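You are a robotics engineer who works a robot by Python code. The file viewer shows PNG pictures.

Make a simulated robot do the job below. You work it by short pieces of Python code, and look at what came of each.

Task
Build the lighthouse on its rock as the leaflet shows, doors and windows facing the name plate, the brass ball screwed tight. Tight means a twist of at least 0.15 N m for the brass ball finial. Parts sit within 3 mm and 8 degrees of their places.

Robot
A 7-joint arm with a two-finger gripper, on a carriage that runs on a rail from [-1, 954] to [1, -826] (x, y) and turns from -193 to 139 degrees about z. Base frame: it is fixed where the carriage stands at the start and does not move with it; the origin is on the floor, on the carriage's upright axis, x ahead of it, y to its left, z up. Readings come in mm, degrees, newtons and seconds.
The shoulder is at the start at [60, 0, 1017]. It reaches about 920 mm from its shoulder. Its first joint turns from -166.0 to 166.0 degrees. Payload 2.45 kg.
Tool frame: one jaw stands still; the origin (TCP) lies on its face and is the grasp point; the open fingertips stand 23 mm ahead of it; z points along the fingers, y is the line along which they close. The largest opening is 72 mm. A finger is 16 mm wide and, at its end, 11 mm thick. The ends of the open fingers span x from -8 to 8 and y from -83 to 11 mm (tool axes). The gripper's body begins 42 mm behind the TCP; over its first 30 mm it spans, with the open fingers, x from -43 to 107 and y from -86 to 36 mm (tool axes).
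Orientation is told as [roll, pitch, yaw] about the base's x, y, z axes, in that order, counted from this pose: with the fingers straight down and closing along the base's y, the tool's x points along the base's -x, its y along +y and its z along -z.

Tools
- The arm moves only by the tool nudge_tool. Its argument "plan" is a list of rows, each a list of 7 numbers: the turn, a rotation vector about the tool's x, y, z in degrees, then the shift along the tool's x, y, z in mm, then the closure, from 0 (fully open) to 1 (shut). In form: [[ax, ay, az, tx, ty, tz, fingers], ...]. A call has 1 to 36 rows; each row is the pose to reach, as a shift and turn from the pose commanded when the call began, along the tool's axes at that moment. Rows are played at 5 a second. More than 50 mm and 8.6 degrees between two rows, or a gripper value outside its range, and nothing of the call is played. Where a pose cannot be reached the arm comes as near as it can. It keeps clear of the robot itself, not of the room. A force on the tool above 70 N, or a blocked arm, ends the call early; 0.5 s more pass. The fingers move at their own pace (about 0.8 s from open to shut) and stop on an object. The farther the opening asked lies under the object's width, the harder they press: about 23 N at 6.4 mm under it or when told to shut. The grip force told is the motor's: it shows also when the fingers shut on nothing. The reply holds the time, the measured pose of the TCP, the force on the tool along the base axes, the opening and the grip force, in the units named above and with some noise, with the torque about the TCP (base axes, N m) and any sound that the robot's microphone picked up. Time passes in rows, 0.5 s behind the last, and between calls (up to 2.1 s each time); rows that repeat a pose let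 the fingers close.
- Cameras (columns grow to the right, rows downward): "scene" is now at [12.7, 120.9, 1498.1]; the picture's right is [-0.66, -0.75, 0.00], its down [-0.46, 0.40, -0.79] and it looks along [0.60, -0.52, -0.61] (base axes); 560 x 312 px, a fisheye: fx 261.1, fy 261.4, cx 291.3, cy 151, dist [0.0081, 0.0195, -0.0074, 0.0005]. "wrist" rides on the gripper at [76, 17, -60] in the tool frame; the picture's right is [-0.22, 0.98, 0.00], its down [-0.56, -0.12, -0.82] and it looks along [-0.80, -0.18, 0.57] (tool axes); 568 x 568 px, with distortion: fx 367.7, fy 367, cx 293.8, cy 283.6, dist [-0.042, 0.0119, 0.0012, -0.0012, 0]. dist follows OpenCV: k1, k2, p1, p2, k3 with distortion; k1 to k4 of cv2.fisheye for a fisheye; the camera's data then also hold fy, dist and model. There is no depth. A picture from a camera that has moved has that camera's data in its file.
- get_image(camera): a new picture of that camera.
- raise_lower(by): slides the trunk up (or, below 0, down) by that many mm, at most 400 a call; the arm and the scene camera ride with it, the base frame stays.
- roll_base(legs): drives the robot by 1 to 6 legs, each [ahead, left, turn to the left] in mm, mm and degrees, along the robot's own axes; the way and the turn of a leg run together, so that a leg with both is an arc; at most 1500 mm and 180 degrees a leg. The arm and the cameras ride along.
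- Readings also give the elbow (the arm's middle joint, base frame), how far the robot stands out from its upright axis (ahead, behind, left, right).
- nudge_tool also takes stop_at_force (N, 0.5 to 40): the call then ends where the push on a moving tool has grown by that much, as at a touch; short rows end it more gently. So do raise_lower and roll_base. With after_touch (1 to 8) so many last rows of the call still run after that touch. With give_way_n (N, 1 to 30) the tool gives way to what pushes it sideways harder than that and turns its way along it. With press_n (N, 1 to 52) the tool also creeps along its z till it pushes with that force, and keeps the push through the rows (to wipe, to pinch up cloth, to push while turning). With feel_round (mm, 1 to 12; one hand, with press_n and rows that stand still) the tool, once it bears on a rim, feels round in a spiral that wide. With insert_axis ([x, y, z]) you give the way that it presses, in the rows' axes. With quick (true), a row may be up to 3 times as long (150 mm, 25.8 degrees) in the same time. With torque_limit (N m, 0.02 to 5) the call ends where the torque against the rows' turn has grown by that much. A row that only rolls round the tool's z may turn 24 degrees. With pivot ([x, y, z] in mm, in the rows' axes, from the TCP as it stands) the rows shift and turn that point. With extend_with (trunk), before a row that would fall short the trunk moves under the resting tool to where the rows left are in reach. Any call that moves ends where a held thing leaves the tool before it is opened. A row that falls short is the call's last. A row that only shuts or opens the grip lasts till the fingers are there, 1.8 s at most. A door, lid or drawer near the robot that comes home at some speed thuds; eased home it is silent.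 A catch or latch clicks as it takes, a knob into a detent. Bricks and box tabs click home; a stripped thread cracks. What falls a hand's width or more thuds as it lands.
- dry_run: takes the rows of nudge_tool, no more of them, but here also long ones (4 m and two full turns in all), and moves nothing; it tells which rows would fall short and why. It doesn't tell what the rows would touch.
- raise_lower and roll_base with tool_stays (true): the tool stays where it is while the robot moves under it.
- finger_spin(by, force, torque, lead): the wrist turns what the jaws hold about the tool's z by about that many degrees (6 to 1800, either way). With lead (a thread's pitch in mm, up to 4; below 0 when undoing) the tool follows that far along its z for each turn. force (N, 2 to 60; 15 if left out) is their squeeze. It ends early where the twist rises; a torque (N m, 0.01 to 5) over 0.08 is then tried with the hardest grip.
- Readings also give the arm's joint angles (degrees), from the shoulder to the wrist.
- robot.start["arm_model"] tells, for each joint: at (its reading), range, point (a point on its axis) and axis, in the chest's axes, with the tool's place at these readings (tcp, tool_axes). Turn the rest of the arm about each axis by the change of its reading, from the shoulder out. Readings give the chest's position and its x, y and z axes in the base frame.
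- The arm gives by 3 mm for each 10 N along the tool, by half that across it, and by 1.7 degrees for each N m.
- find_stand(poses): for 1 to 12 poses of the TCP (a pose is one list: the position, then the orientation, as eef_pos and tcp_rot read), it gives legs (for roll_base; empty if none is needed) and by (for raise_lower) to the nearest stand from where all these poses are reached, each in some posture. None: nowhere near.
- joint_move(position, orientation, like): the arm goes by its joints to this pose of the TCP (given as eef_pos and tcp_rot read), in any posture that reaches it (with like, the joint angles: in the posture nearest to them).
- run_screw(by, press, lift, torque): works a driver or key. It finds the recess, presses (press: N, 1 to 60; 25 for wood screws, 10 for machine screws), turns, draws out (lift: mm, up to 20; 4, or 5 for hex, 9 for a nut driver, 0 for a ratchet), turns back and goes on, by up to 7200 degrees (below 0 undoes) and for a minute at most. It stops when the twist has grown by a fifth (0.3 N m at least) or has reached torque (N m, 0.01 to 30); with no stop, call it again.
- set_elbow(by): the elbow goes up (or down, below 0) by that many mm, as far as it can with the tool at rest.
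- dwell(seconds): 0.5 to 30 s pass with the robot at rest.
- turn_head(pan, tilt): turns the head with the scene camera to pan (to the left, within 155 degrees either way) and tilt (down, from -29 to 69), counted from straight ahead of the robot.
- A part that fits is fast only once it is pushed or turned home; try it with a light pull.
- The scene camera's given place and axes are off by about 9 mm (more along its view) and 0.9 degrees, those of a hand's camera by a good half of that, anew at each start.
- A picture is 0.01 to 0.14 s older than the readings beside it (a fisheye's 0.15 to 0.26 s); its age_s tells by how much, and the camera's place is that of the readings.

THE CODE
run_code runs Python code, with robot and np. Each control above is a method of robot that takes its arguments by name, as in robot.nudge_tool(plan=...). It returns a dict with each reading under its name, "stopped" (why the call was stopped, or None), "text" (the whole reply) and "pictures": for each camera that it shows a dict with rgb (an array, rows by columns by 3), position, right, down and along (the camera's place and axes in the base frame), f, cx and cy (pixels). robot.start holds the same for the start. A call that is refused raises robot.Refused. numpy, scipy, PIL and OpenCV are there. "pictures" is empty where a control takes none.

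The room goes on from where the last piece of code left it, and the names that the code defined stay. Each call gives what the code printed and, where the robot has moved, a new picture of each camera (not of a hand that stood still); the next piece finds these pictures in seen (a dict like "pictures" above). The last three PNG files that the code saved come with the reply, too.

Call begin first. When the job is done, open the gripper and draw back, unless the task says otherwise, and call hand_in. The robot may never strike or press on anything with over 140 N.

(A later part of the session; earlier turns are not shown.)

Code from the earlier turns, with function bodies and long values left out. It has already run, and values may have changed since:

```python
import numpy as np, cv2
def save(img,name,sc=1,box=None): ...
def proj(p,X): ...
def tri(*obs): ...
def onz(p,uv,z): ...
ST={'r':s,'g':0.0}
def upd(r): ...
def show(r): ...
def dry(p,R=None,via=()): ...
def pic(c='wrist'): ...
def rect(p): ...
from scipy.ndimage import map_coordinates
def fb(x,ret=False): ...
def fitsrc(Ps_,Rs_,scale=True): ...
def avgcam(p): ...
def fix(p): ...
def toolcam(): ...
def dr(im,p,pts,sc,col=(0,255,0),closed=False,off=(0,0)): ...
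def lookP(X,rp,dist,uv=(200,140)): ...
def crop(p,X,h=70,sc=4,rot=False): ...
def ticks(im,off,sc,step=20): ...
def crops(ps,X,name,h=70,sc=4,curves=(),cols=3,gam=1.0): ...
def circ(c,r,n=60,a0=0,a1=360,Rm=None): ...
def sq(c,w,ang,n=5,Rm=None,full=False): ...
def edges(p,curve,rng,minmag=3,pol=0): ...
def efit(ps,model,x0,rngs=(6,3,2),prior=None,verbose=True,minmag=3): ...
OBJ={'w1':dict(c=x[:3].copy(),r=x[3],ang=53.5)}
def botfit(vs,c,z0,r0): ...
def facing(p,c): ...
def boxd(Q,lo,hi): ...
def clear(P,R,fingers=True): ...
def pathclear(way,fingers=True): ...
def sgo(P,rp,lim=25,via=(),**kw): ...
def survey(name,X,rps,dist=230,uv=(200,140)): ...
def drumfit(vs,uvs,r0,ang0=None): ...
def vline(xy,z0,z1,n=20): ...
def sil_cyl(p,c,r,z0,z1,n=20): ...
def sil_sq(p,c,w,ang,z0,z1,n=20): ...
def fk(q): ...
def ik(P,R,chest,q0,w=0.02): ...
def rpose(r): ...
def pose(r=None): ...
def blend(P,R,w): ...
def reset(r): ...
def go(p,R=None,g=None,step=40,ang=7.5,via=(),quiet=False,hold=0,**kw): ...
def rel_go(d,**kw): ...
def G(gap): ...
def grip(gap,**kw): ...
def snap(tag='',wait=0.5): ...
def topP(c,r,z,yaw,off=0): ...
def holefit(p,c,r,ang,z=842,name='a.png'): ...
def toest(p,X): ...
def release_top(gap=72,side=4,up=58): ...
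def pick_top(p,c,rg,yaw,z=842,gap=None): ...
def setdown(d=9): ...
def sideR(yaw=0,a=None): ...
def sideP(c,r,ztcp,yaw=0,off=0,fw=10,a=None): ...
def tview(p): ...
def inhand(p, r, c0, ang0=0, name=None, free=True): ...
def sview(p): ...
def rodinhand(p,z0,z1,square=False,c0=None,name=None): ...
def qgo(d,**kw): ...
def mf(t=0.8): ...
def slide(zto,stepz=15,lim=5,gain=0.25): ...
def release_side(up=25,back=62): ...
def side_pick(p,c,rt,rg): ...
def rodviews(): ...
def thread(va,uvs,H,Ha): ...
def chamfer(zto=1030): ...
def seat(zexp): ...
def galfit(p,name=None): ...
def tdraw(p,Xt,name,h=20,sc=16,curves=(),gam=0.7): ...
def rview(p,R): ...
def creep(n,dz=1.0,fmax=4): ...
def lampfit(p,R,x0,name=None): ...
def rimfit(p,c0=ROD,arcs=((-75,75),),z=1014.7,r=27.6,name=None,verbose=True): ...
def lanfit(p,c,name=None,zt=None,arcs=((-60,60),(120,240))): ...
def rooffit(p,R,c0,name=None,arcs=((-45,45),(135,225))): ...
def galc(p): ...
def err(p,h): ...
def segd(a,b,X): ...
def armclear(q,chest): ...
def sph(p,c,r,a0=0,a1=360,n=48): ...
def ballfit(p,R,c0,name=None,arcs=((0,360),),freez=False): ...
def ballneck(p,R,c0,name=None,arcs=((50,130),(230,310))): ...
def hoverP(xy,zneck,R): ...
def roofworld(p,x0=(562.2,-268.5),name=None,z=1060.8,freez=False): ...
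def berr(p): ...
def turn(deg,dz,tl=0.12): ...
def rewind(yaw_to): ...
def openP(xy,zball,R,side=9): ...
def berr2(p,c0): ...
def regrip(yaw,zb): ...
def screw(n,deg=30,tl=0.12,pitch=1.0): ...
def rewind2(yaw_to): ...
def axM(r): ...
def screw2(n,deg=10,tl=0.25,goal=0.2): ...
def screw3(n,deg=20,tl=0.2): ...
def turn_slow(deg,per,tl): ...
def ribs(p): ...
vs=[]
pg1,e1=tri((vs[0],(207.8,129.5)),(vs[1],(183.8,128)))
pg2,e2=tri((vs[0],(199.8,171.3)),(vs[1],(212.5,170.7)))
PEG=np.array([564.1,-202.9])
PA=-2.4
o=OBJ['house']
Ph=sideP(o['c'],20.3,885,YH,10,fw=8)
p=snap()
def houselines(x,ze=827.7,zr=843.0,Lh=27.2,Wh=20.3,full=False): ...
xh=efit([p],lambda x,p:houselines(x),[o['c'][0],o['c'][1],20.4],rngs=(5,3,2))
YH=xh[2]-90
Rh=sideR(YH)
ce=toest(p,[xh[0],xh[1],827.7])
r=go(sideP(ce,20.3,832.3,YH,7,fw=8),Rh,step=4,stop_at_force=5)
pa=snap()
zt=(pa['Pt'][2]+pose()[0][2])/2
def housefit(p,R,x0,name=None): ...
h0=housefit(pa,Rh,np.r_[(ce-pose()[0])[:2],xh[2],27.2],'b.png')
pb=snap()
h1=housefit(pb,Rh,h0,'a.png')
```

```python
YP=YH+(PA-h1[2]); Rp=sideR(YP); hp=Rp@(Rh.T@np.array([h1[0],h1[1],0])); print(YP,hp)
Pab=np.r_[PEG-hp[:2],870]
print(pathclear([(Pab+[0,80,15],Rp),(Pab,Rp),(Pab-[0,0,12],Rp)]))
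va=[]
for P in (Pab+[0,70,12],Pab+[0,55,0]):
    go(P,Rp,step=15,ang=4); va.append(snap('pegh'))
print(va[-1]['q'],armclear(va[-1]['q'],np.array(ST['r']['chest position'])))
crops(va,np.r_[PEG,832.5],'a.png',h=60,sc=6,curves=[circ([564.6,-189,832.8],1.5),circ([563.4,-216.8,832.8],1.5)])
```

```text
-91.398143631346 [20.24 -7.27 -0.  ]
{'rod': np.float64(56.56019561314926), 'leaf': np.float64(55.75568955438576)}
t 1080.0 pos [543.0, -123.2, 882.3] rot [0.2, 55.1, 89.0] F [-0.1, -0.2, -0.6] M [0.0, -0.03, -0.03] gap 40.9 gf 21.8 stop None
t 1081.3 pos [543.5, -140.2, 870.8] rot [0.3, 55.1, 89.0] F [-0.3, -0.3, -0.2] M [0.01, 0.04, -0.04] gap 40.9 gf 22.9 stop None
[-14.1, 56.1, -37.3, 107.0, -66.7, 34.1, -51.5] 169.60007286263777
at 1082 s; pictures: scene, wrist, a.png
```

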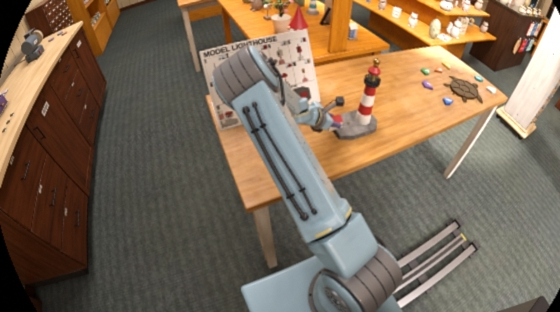

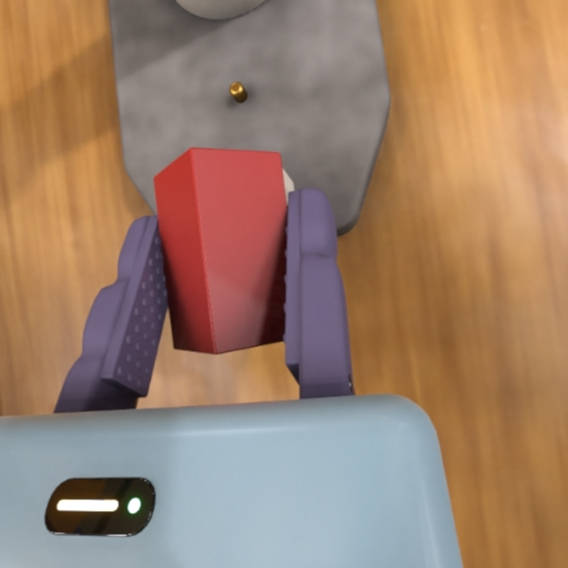

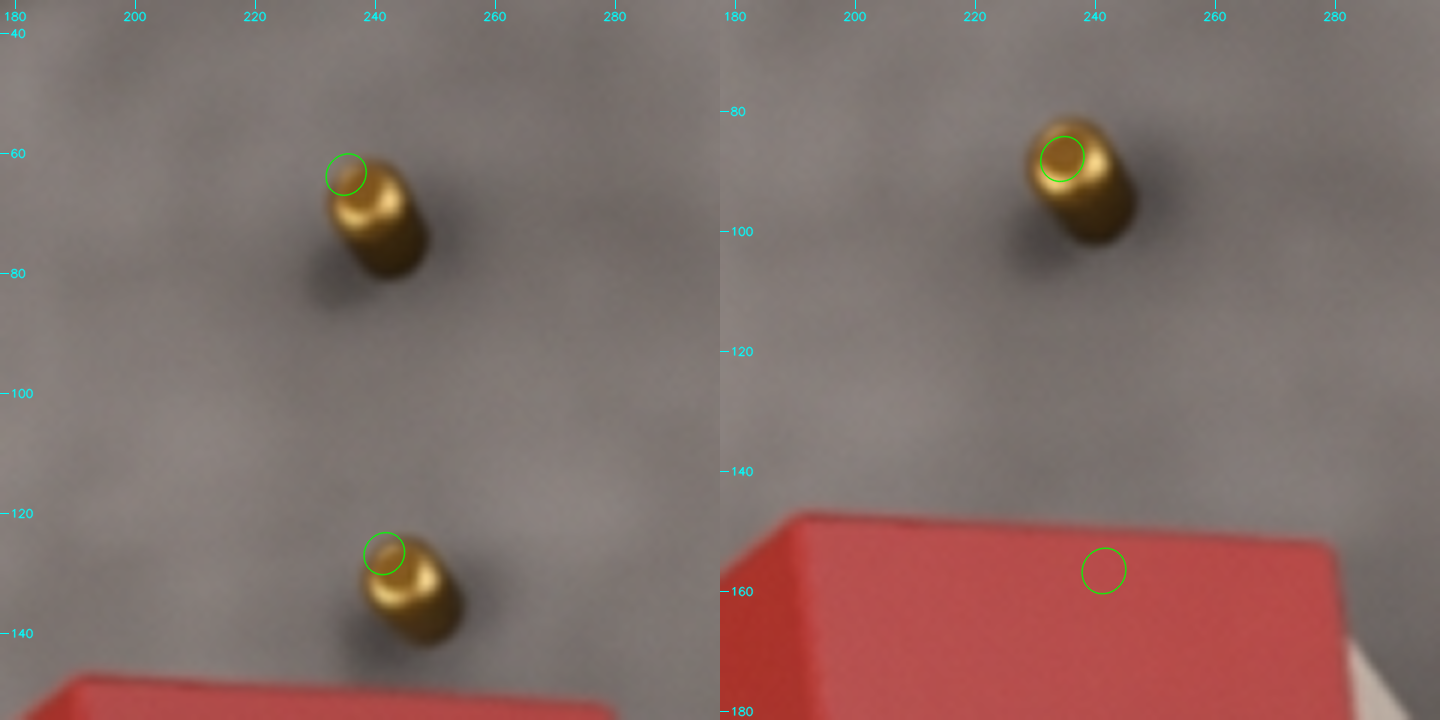

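```python
f0,n0_=onz(va[0],(237.3,66),832.8),onz(va[0],(243.3,128.8),832.8); f1=onz(va[1],(234.6,87.5),832.8)
print(f0,n0_,f1,'angle',np.degrees(np.arctan2(*(n0_-f0)[[1,0]]))-90,np.linalg.norm(n0_-f0))
half=(n0_-f0)[:2]/2
def foot(p,arc=(50,130),name=None):
    x=efit([p],lambda x,p:[circ([x[0],x[1],826],29,40,*arc)],[561,-279.8],rngs=(6,3,2))
    if name: crops([p],[x[0],x[1]+35,826],name,h=90,sc=4,curves=[circ([x[0],x[1],826],29,40,*arc)])
    return x
ft1=foot(va[1],(60,125),'b.png'); offp=f1[:2]+half-ft1; print('peg middle from foot',offp,np.linalg.norm(offp))
Te=toest(va[1],np.r_[f1[:2]+half,832.8])
Pab=np.r_[Te[:2]-hp[:2],868]
go(Pab,Rp,via=[(Pab+[0,0,2],None)],step=8)
def herr(p):
    t=toest(p,np.r_[foot(p,(60,125),'a.png')+offp,832.8]); return t[:2]-pose()[0][:2]-hp[:2]
p=snap(); print(herr(p),p['q'],armclear(p['q'],np.array(ST['r']['chest position'])))
```

```text
[ 562.63 -215.52  832.8 ] [ 563.97 -187.96  832.8 ] [ 563.35 -216.99  832.8 ] angle -2.7706307352793687 27.584074658573655
fit [ 558.81 -279.41] med 0.27 n 29
peg middle from foot [ 5.21 76.2 ] 76.37366839058093
t 1083.6 pos [542.9, -195.7, 868.3] rot [0.4, 55.2, 89.1] F [0.2, 0.4, 0.2] M [0.0, 0.03, 0.03] gap 40.9 gf 22.9 stop None
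fit [ 563.87 -277.79] med 0.44 n 33
[5.32 1.17] [-8.3, 57.8, -38.6, 104.2, -68.3, 29.7, -51.6] 114.95492433768175
at 1084 s; pictures: scene, wrist, b.png, a.png
```

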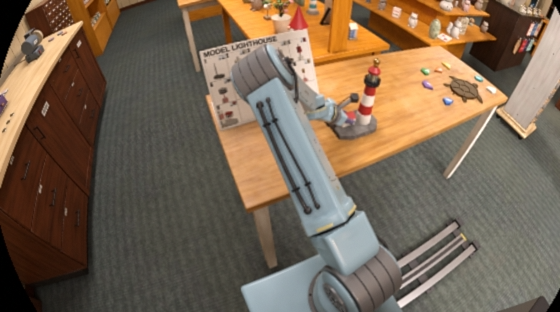

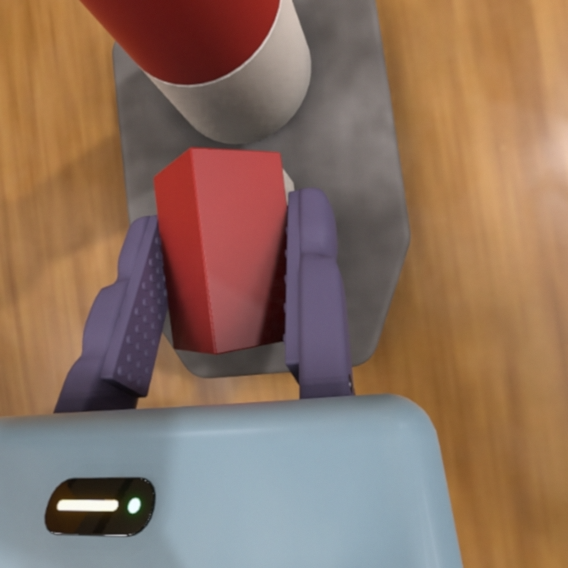

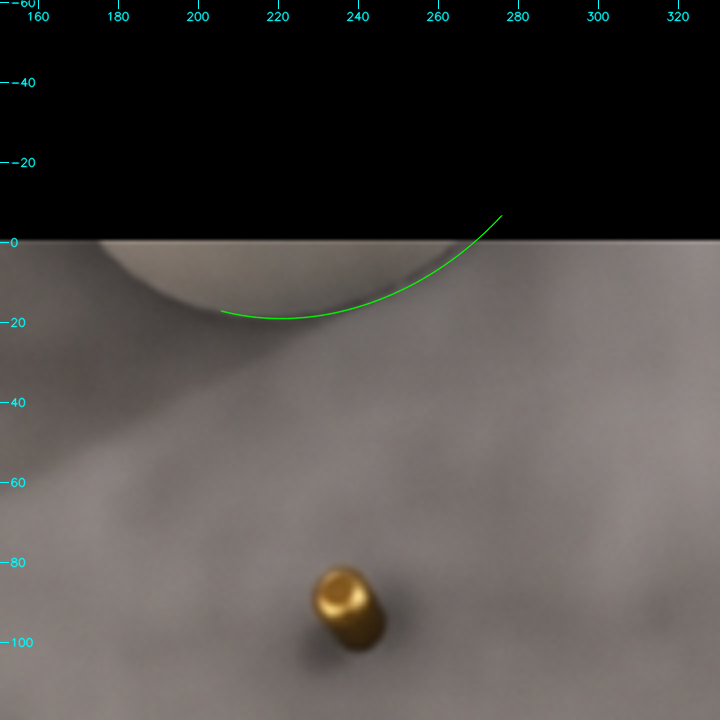

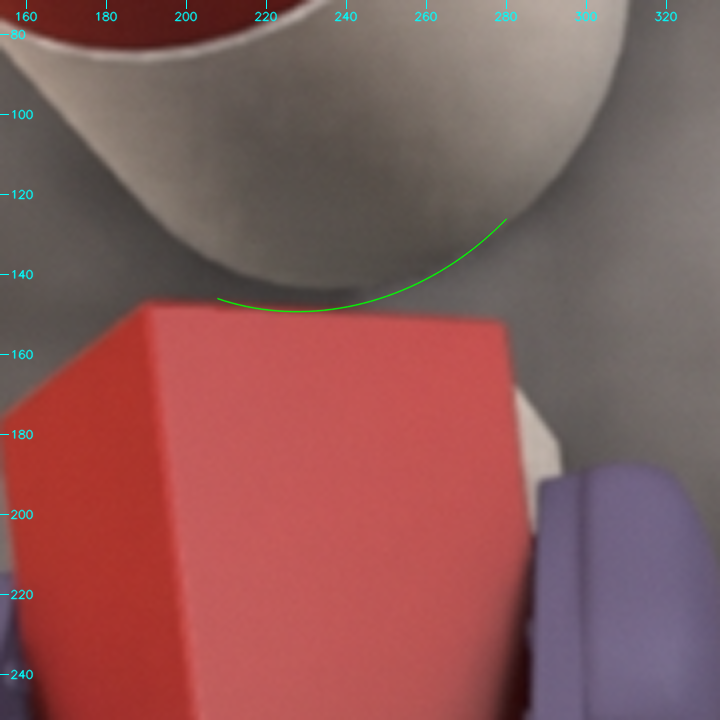

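```python
gx2,gy2=np.meshgrid(np.arange(495,630,0.25),np.arange(-290,-140,0.25)); XX2=np.stack([gx2,gy2,0*gx2+826],-1)
def rect2(p):
    uv=proj(p,XX2.reshape(-1,3)).reshape(XX2.shape[:2]+(2,)).astype(np.float32)
    g=cv2.remap(np.log(p['rgb'].astype(np.float32).sum(-1)+5),uv[...,0],uv[...,1],cv2.INTER_CUBIC,borderMode=cv2.BORDER_REPLICATE)
    return cv2.GaussianBlur(g,(0,0),2.5)-cv2.GaussianBlur(g,(0,0),20), cv2.remap(p['rgb'],uv[...,0],uv[...,1],cv2.INTER_CUBIC)
def shift(pa_,pb_,box):
    a,_=rect2(pa_); b,_=rect2(pb_); x0,x1=[int((v-495)*4) for v in box[:2]]; y0,y1=[int((v+290)*4) for v in box[2:]]; S=20
    cc=cv2.matchTemplate(b[y0-S:y1+S,x0-S:x1+S],a[y0:y1,x0:x1],cv2.TM_CCOEFF_NORMED); iy,ix=np.unravel_index(cc.argmax(),cc.shape)
    return np.array([ix-S,iy-S])/4,cc.max()
print(shift(va[1],p,(512,535,-245,-215)))
fa=efit([va[1]],lambda x,p:[circ([x[0],x[1],826],29,30,45,85),circ([x[0],x[1],826],29,30,100,115)],[560.8,-280.3],rngs=(2.5,1.5))
fb_=efit([p],lambda x,p:[circ([x[0],x[1],826],29,30,45,85),circ([x[0],x[1],826],29,30,125,170)],[560.8,-280.3],rngs=(3,2))
print(f1[:2]+half-fa)
for s_ in (shift(va[1],p,(512,535,-245,-215))[0],fb_-fa):
    t=toest(p,np.r_[f1[:2]+half+s_,832.8]); print('err',t[:2]-pose()[0][:2]-hp[:2])
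save(np.hstack([rect2(va[1])[1],rect2(p)[1]]),'a.png')
```

```text
(array([ 0.25, -0.75]), np.float32(0.5355913))
fit [ 560.61 -280.22] med 0.08 n 43
fit [ 560.27 -279.46] med 0.07 n 60
[ 3.41 77.  ]
err [ 0.5 -1.2]
err [-0.09  0.31]
at 1084 s; pictures: a.png
```

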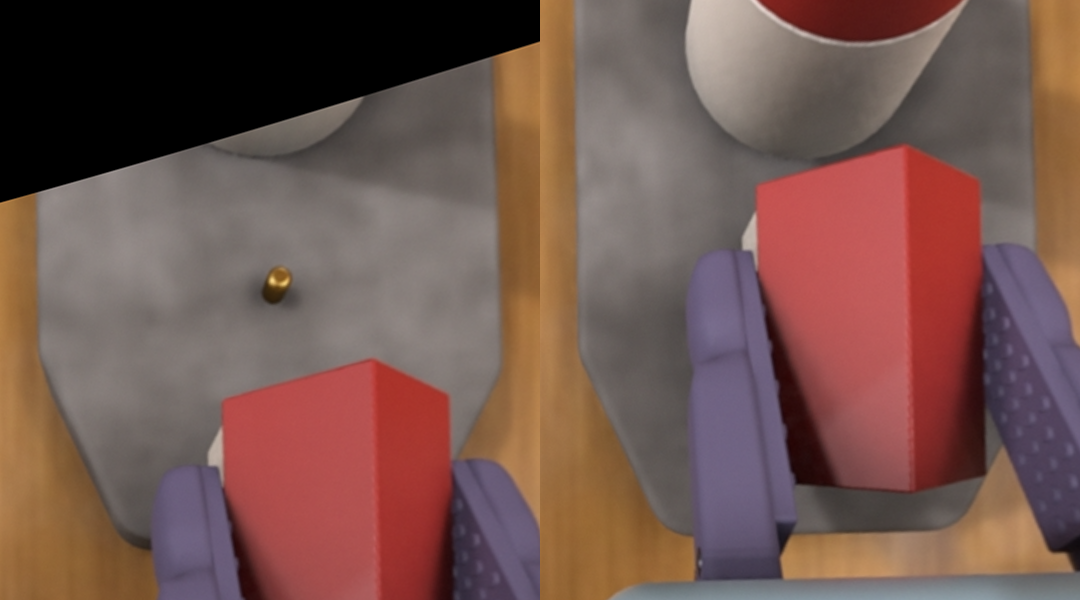

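```python
hit=creep(14,1.0,fmax=3)
p=snap(); print(p['Pt'],'house bottom',p['Pt'][2]-(zt-800)); housefit(p,Rh,h1)
```

```text
[ 542.9 -195.6  867.1] [542.9, -195.3, 866.5] F [-0.3   0.   -0.27] [-0.02, 0.04, 0.0]
[ 542.9 -195.6  866.1] [543.1, -194.5, 865.9] F [-0.08 -0.11 -0.35] [-0.02, 0.03, -0.01]
[ 542.9 -195.6  865.1] [544.4, -195.2, 864.3] F [-0.05  0.26 -0.79] [0.03, -0.02, -0.02]
[ 542.9 -195.6  864.1] [544.4, -195.2, 864.3] F [ 0.13 -0.28 -0.68] [0.03, 0.0, 0.0]
[ 542.9 -195.6  863.1] [543.4, -196.2, 862.7] F [ 0.53  0.11 -0.38] [-0.02, 0.0, -0.01]
[ 542.9 -195.6  862.1] [543.8, -195.7, 862.8] F [ 0.    0.02 -0.38] [0.0, 0.06, 0.01]
[ 542.9 -195.6  861.1] [543.2, -195.6, 861.8] F [ 0.02  0.26 -0.16] [0.0, 0.0, 0.0]
[ 542.9 -195.6  860.1] [543.1, -195.9, 861.0] F [-0.08 -0.01 -0.62] [0.0, 0.0, -0.02]
[ 542.9 -195.6  859.1] [542.0, -195.0, 858.9] F [ 0.08  0.06 -0.07] [0.01, 0.03, 0.01]
[ 542.9 -195.6  858.1] [541.9, -195.0, 858.3] F [-0.14 -0.14  1.22] [0.01, -0.07, -0.01]
[ 542.9 -195.6  857.1] [542.8, -195.0, 858.6] F [-0.37 -0.26  3.04] [0.01, -0.13, -0.02]
[ 543.53 -195.41  858.89] house bottom 826.5197425820022
fit [21.67  0.93 20.55 27.26] med 0.24 n 63
at 1096 s; pictures: scene, wrist
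```

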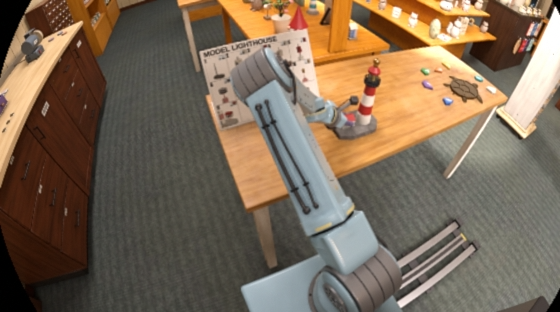

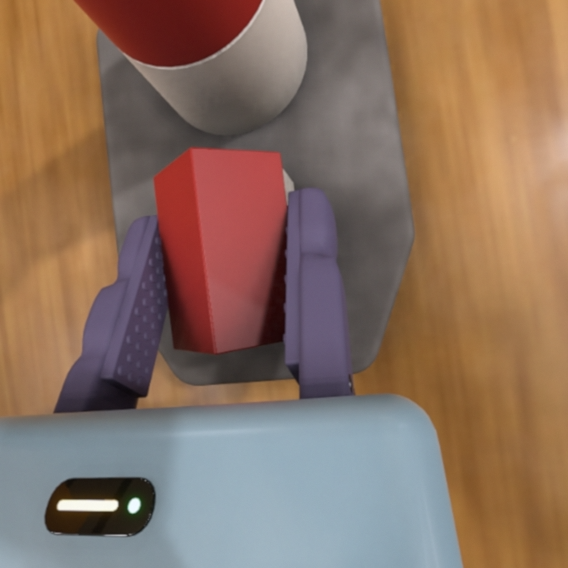

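```python
qgo([0,0,1.0]); grip(60,quiet=True); P,R=pose(); P1=P+R[:,1]*6
go(P1+[0,60,60],R,via=[(P1,R),(P1+[0,12,20],R)],step=12)
p=snap(); xh=efit([p],lambda x,p:houselines(x,853.7,869),[564,-203,-2.5],rngs=(5,3,2))
crops([p],[564,-203,860],'a.png',h=100,sc=4,curves=houselines(xh,853.7,869,full=True))
sgo([480,-20,1000],[0,55,90],step=25)
sgo([430,60,1170],[0,0,90],step=25,ang=5)
r=reset(robot.roll_base(legs=[[0,-640,0]])); show(r); print(r['chest position'],r['joint angles'])
```

```text
!! ['mean force: [-0.02, -0.14, 0.82]']
t 1099.4 pos [536.5, -138.4, 917.5] rot [0.0, 55.2, 88.7] F [-0.2, 0.1, 0.4] M [0.01, -0.02, -0.02] gap 59.8 gf 0.1 stop None
fit [ 564.47 -203.95   -1.11] med 0.47 n 83
t 1101.7 pos [480.0, -20.7, 1000.3] rot [0.1, 54.9, 89.6] F [0.0, 0.3, -0.2] M [-0.01, -0.01, 0.03] gap 59.8 gf 0.0 stop None
t 1104.5 pos [431.2, 60.5, 1170.9] rot [0.1, 0.2, 90.1] F [0.2, -0.2, -0.5] M [0.02, 0.0, -0.02] gap 59.8 gf 0.0 stop None
t 1108.3 pos [432.2, -576.5, 1171.3] rot [0.1, 0.2, 90.5] F [-0.9, 0.6, 0.8] M [-0.01, -0.01, -0.01] gap 59.8 gf 0.0 stop None
[-0.1, -532.3, 1017.7] [-18.7, 2.7, -27.2, 106.6, -23.3, 84.4, -123.0]
at 1108 s; pictures: scene, wrist, a.png
```

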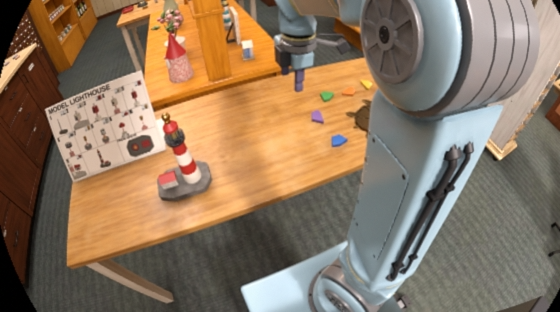

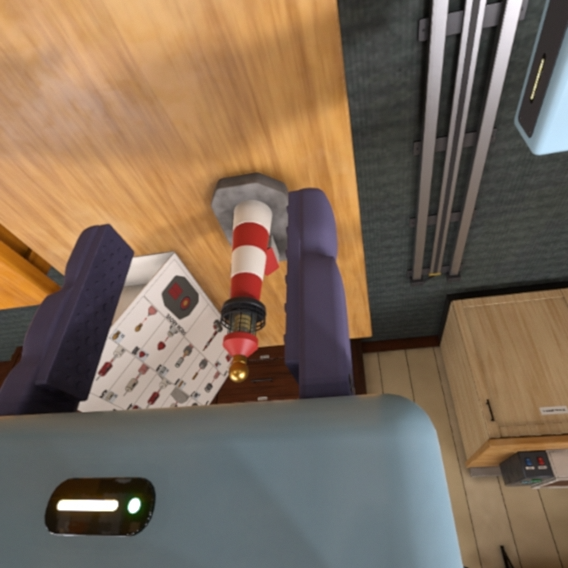

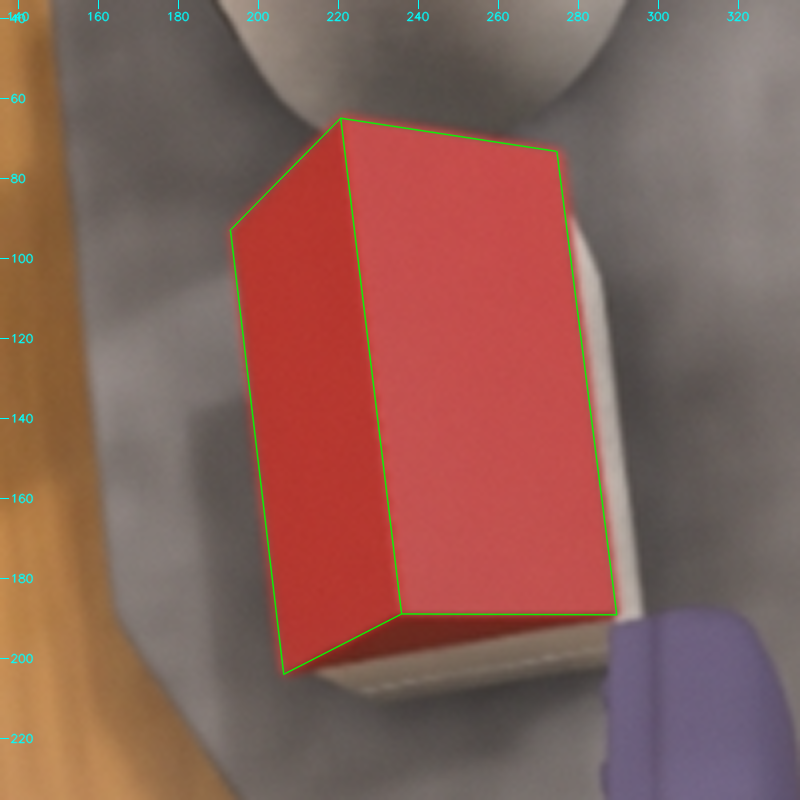

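```python
rp=[0,-8,140]
dry([690,-440,960],rp,via=[([640,-520,1080],[0,0,120])])
sgo([690,-440,960],rp,via=[([640,-520,1080],[0,0,120])],step=30,ang=5,g=0.0)
q1=snap('final'); print(q1['q'],armclear(q1['q'],np.array(ST['r']['chest position'])))
sgo([660,-400,1020],[0,-22,140],step=20,ang=5)
q2=snap('final'); print(q2['q'],armclear(q2['q'],np.array(ST['r']['chest position'])))
save(np.hstack([np.rot90(q1['rgb'][:410,80:320],2),np.rot90(q2['rgb'][:410,80:320],2)]),'a.png',3)
```

```text
every row is in reach
t 1111.7 pos [690.1, -440.2, 958.1] rot [0.0, -8.0, 139.8] F [-0.8, -0.1, -0.8] M [0.02, -0.01, 0.01] gap 71.6 gf 0.0 stop None
[-10.3, 52.1, -9.3, 62.5, -11.1, 85.5, -164.7] 194.5285024252653
t 1113.5 pos [660.1, -400.6, 1020.8] rot [-0.1, -22.1, 140.0] F [0.3, -0.7, 0.2] M [-0.02, 0.03, 0.02] gap 71.6 gf 0.1 stop None
[-5.8, 50.5, 3.1, 56.8, -19.7, 106.3, -167.3] 170.00774885667258
at 1114 s; pictures: scene, wrist, a.png
```

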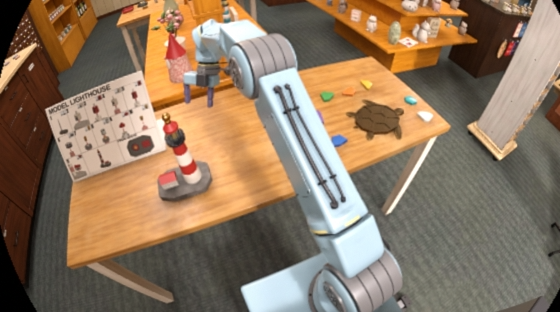

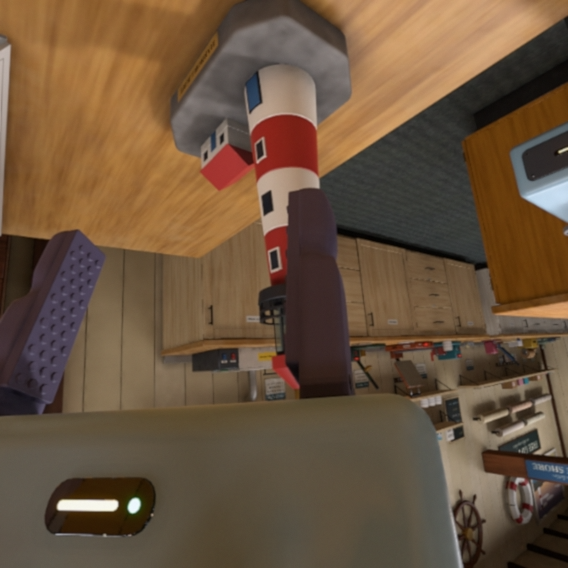

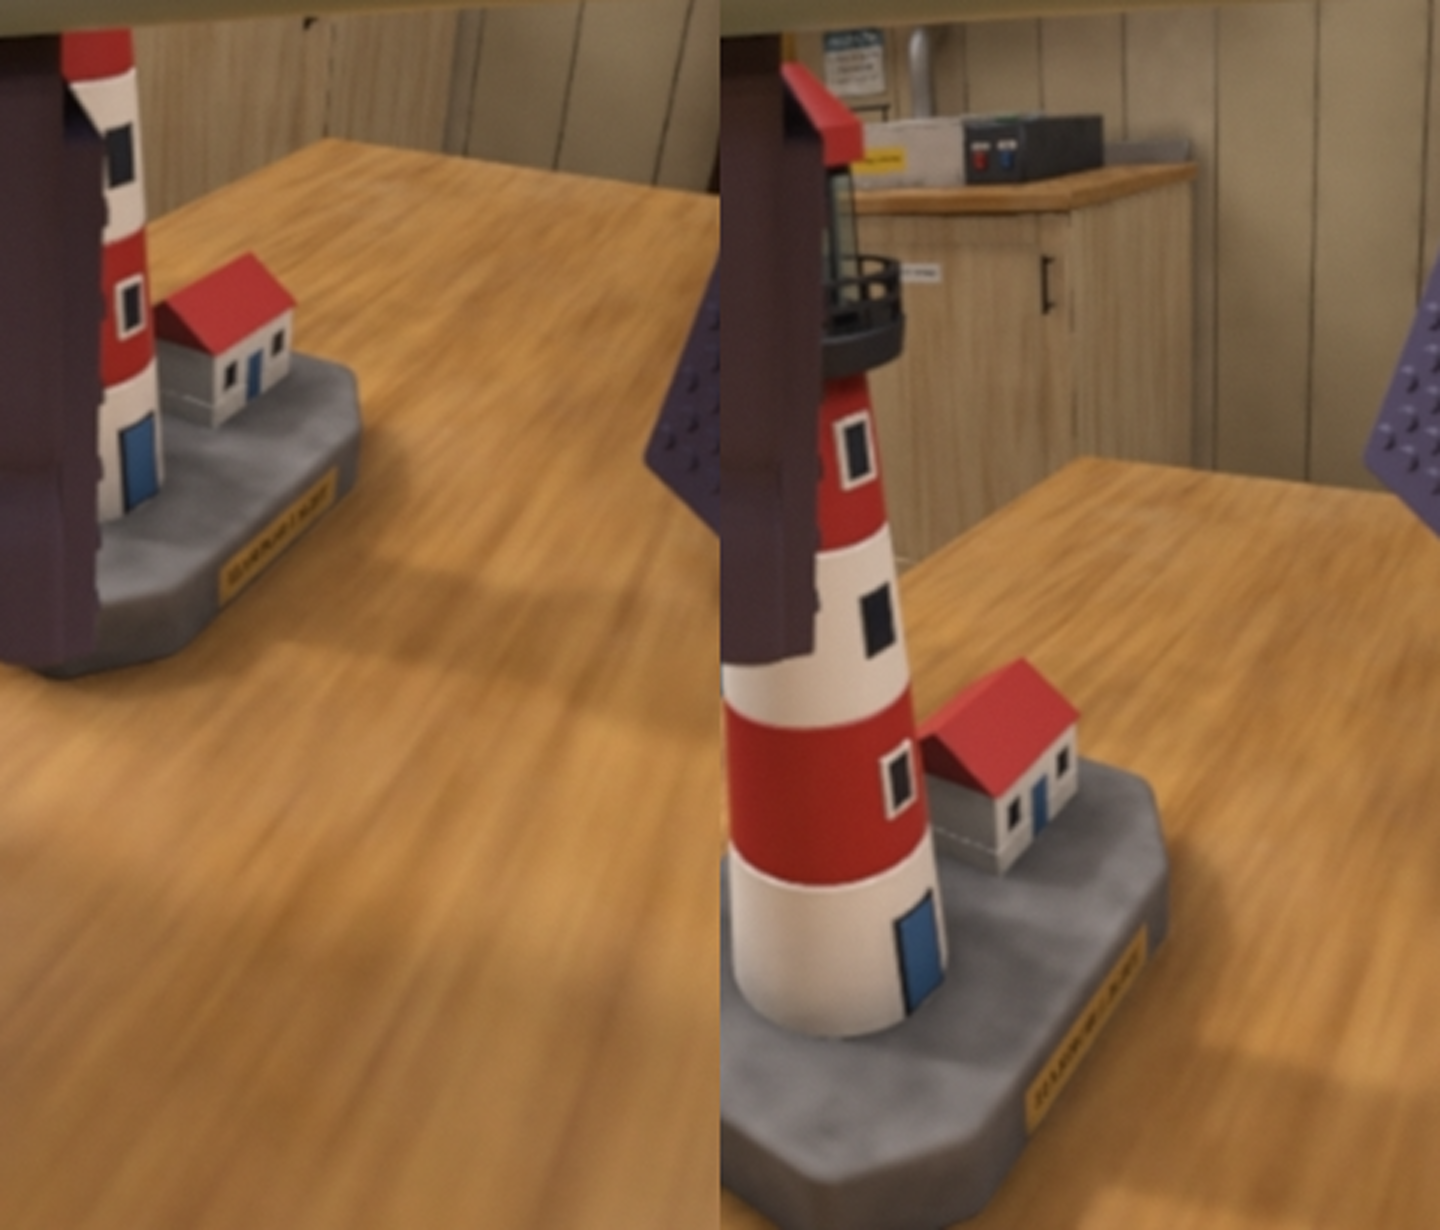

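```python
rp=[0,-22,120]; X=[560.5,-279.7,1035]
P=lookP(X,rp,190,(190,250)); print(P)
sgo(P,rp,step=15,ang=5); q3=snap('final'); print(q3['q'],armclear(q3['q'],np.array(ST['r']['chest position'])))
save(np.rot90(q3['rgb'][110:400,90:300],2),'a.png',4)
# rib heading from the image
f=facing(q3,X); a=np.radians(np.arange(f-70,f+70,0.5))
xr=efit([q3],lambda x,p:sil_cyl(p,x,17.1,1018,1034),X[:2],rngs=(4,2),prior=lambda y:0.3*(y-X[:2]))
XXr=np.c_[xr[0]+17*np.cos(a),xr[1]+17*np.sin(a),0*a+1026]; uv=proj(q3,XXr); g=map_coordinates(q3['rgb'].astype(float).sum(-1),[uv[:,1],uv[:,0]],order=1)
from scipy.signal import find_peaks
pk,_=find_peaks(-g,prominence=15); print('ribs',np.degrees(a[pk]),g[pk])
```

```text
[ 538.17 -365.94 1068.56]
t 1117.0 pos [536.4, -365.3, 1067.5] rot [-0.2, -21.9, 120.2] F [0.9, -0.8, -0.6] M [0.0, -0.03, 0.0] gap 71.6 gf 0.1 stop None
[-10.5, 27.3, 1.2, 91.8, -1.7, 82.0, -140.7] 123.70885170445507
fit [ 560.41 -272.44] med 0.05 n 32
ribs [-102.82  -69.82  -55.82] [ 71.58 129.43  80.74]
at 1118 s; pictures: scene, wrist, a.png
```

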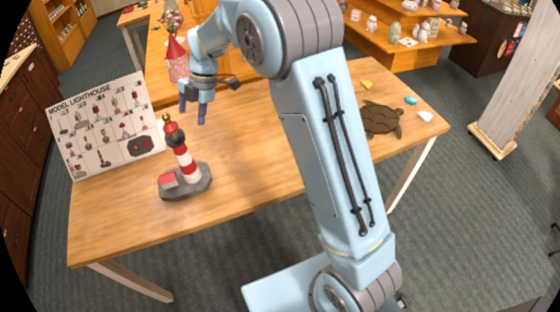

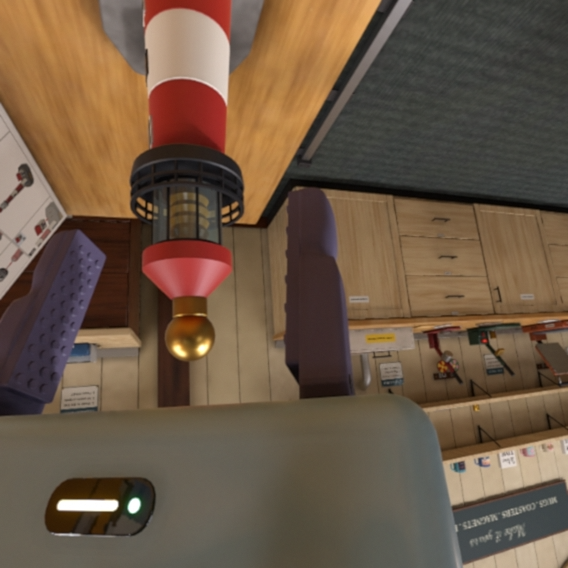

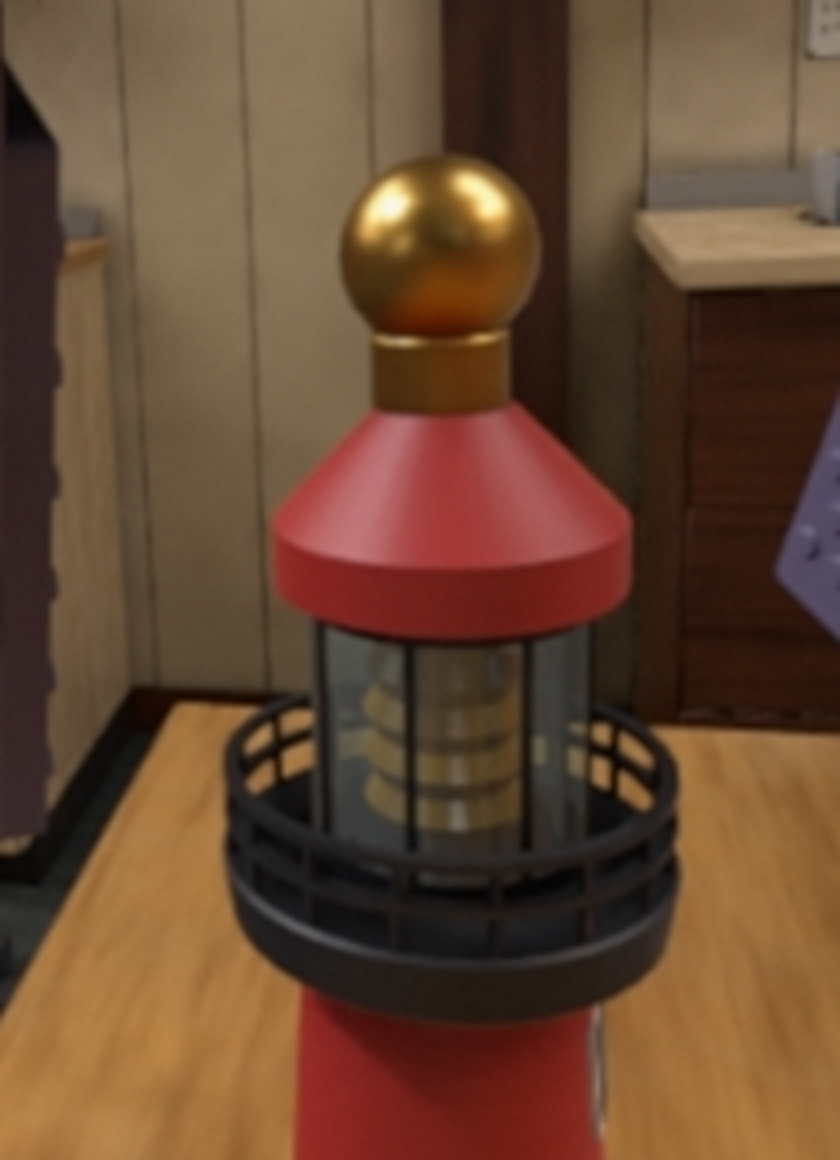

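```python
sgo([380,-640,1150],[0,0,60],via=[([530,-470,1120],[0,-10,110])],step=30,ang=6,g=0.0)
r=robot.turn_head(pan=0,tilt=45); S=pic('scene'); save(S,'a.png',3); show(upd(robot.dwell(seconds=1)))
```

```text
t 1120.6 pos [379.5, -640.5, 1150.3] rot [-0.2, 0.2, 60.1] F [0.4, 0.4, 0.0] M [0.04, -0.01, 0.04] gap 71.6 gf 0.0 stop None
t 1122.8 pos [379.4, -640.5, 1150.7] rot [-0.2, 0.3, 60.3] F [-0.4, 0.2, -0.4] M [0.02, 0.02, 0.02] gap 71.6 gf 0.1 stop None
at 1123 s; pictures: scene, wrist, a.png
```

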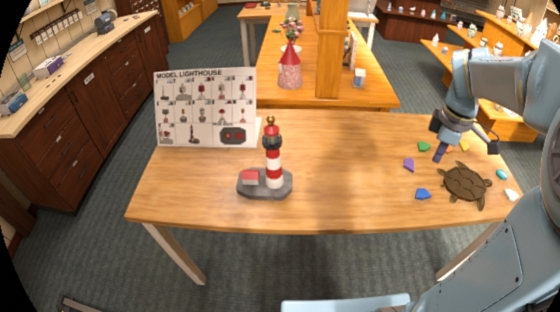

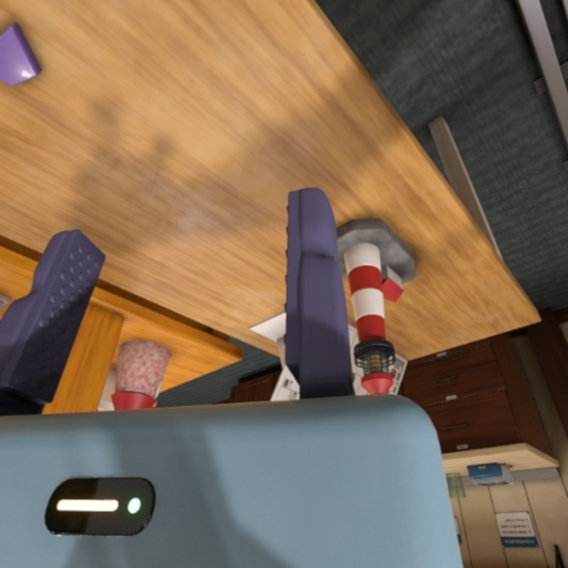

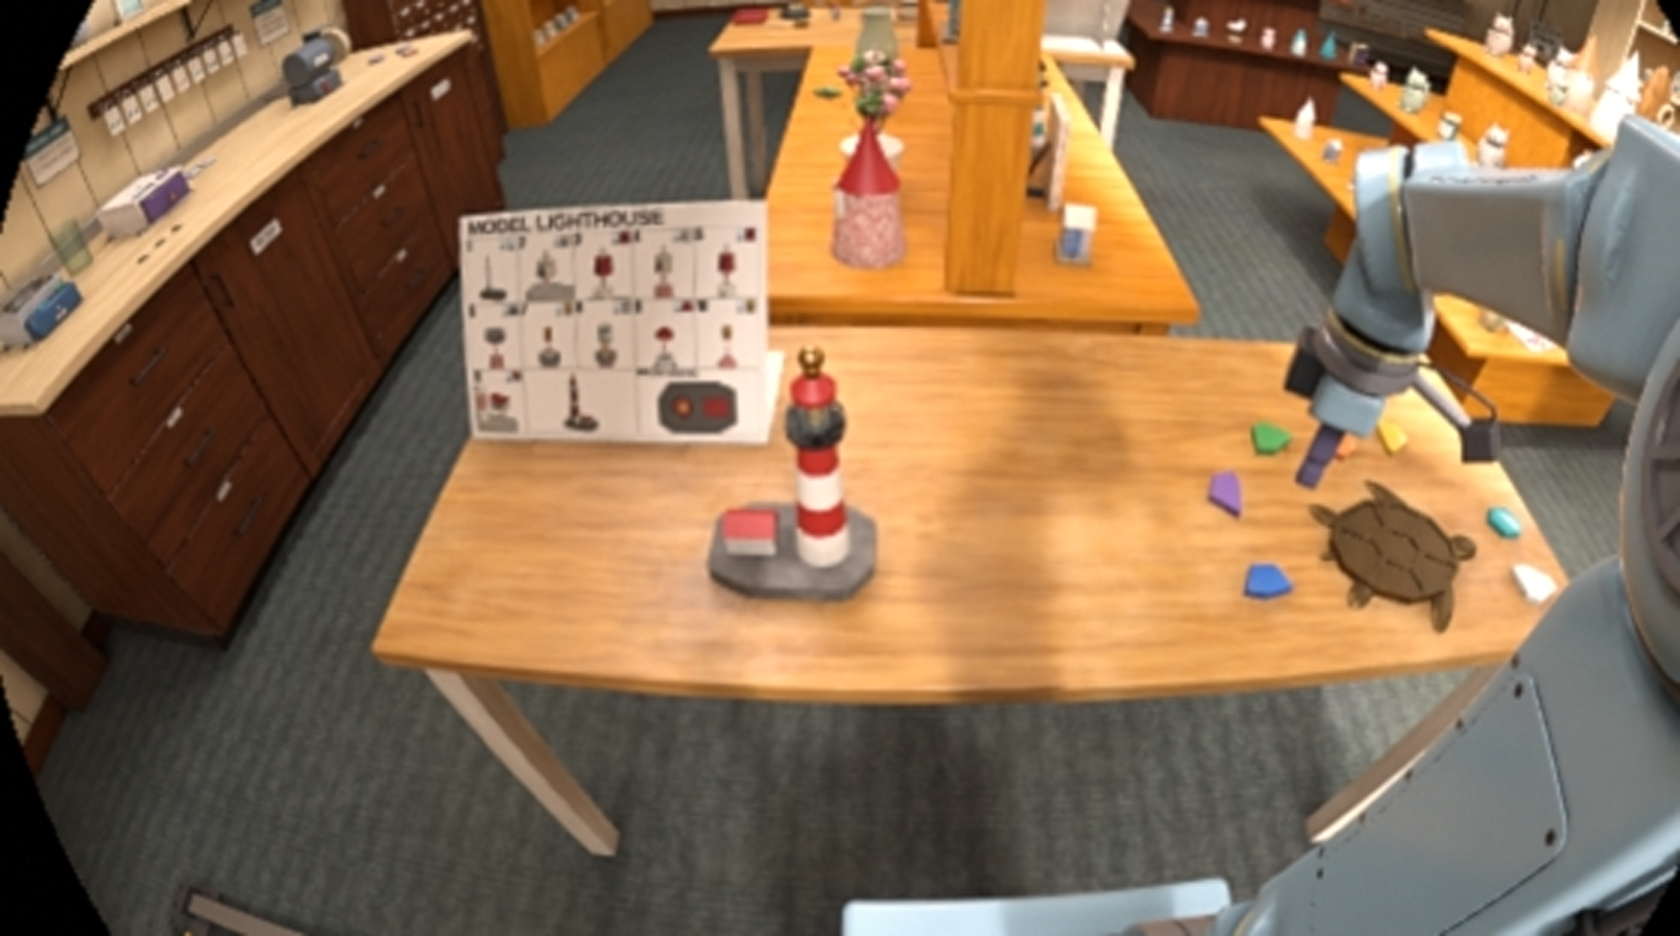

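Request:
hand_in()

```text
Handed in.
```

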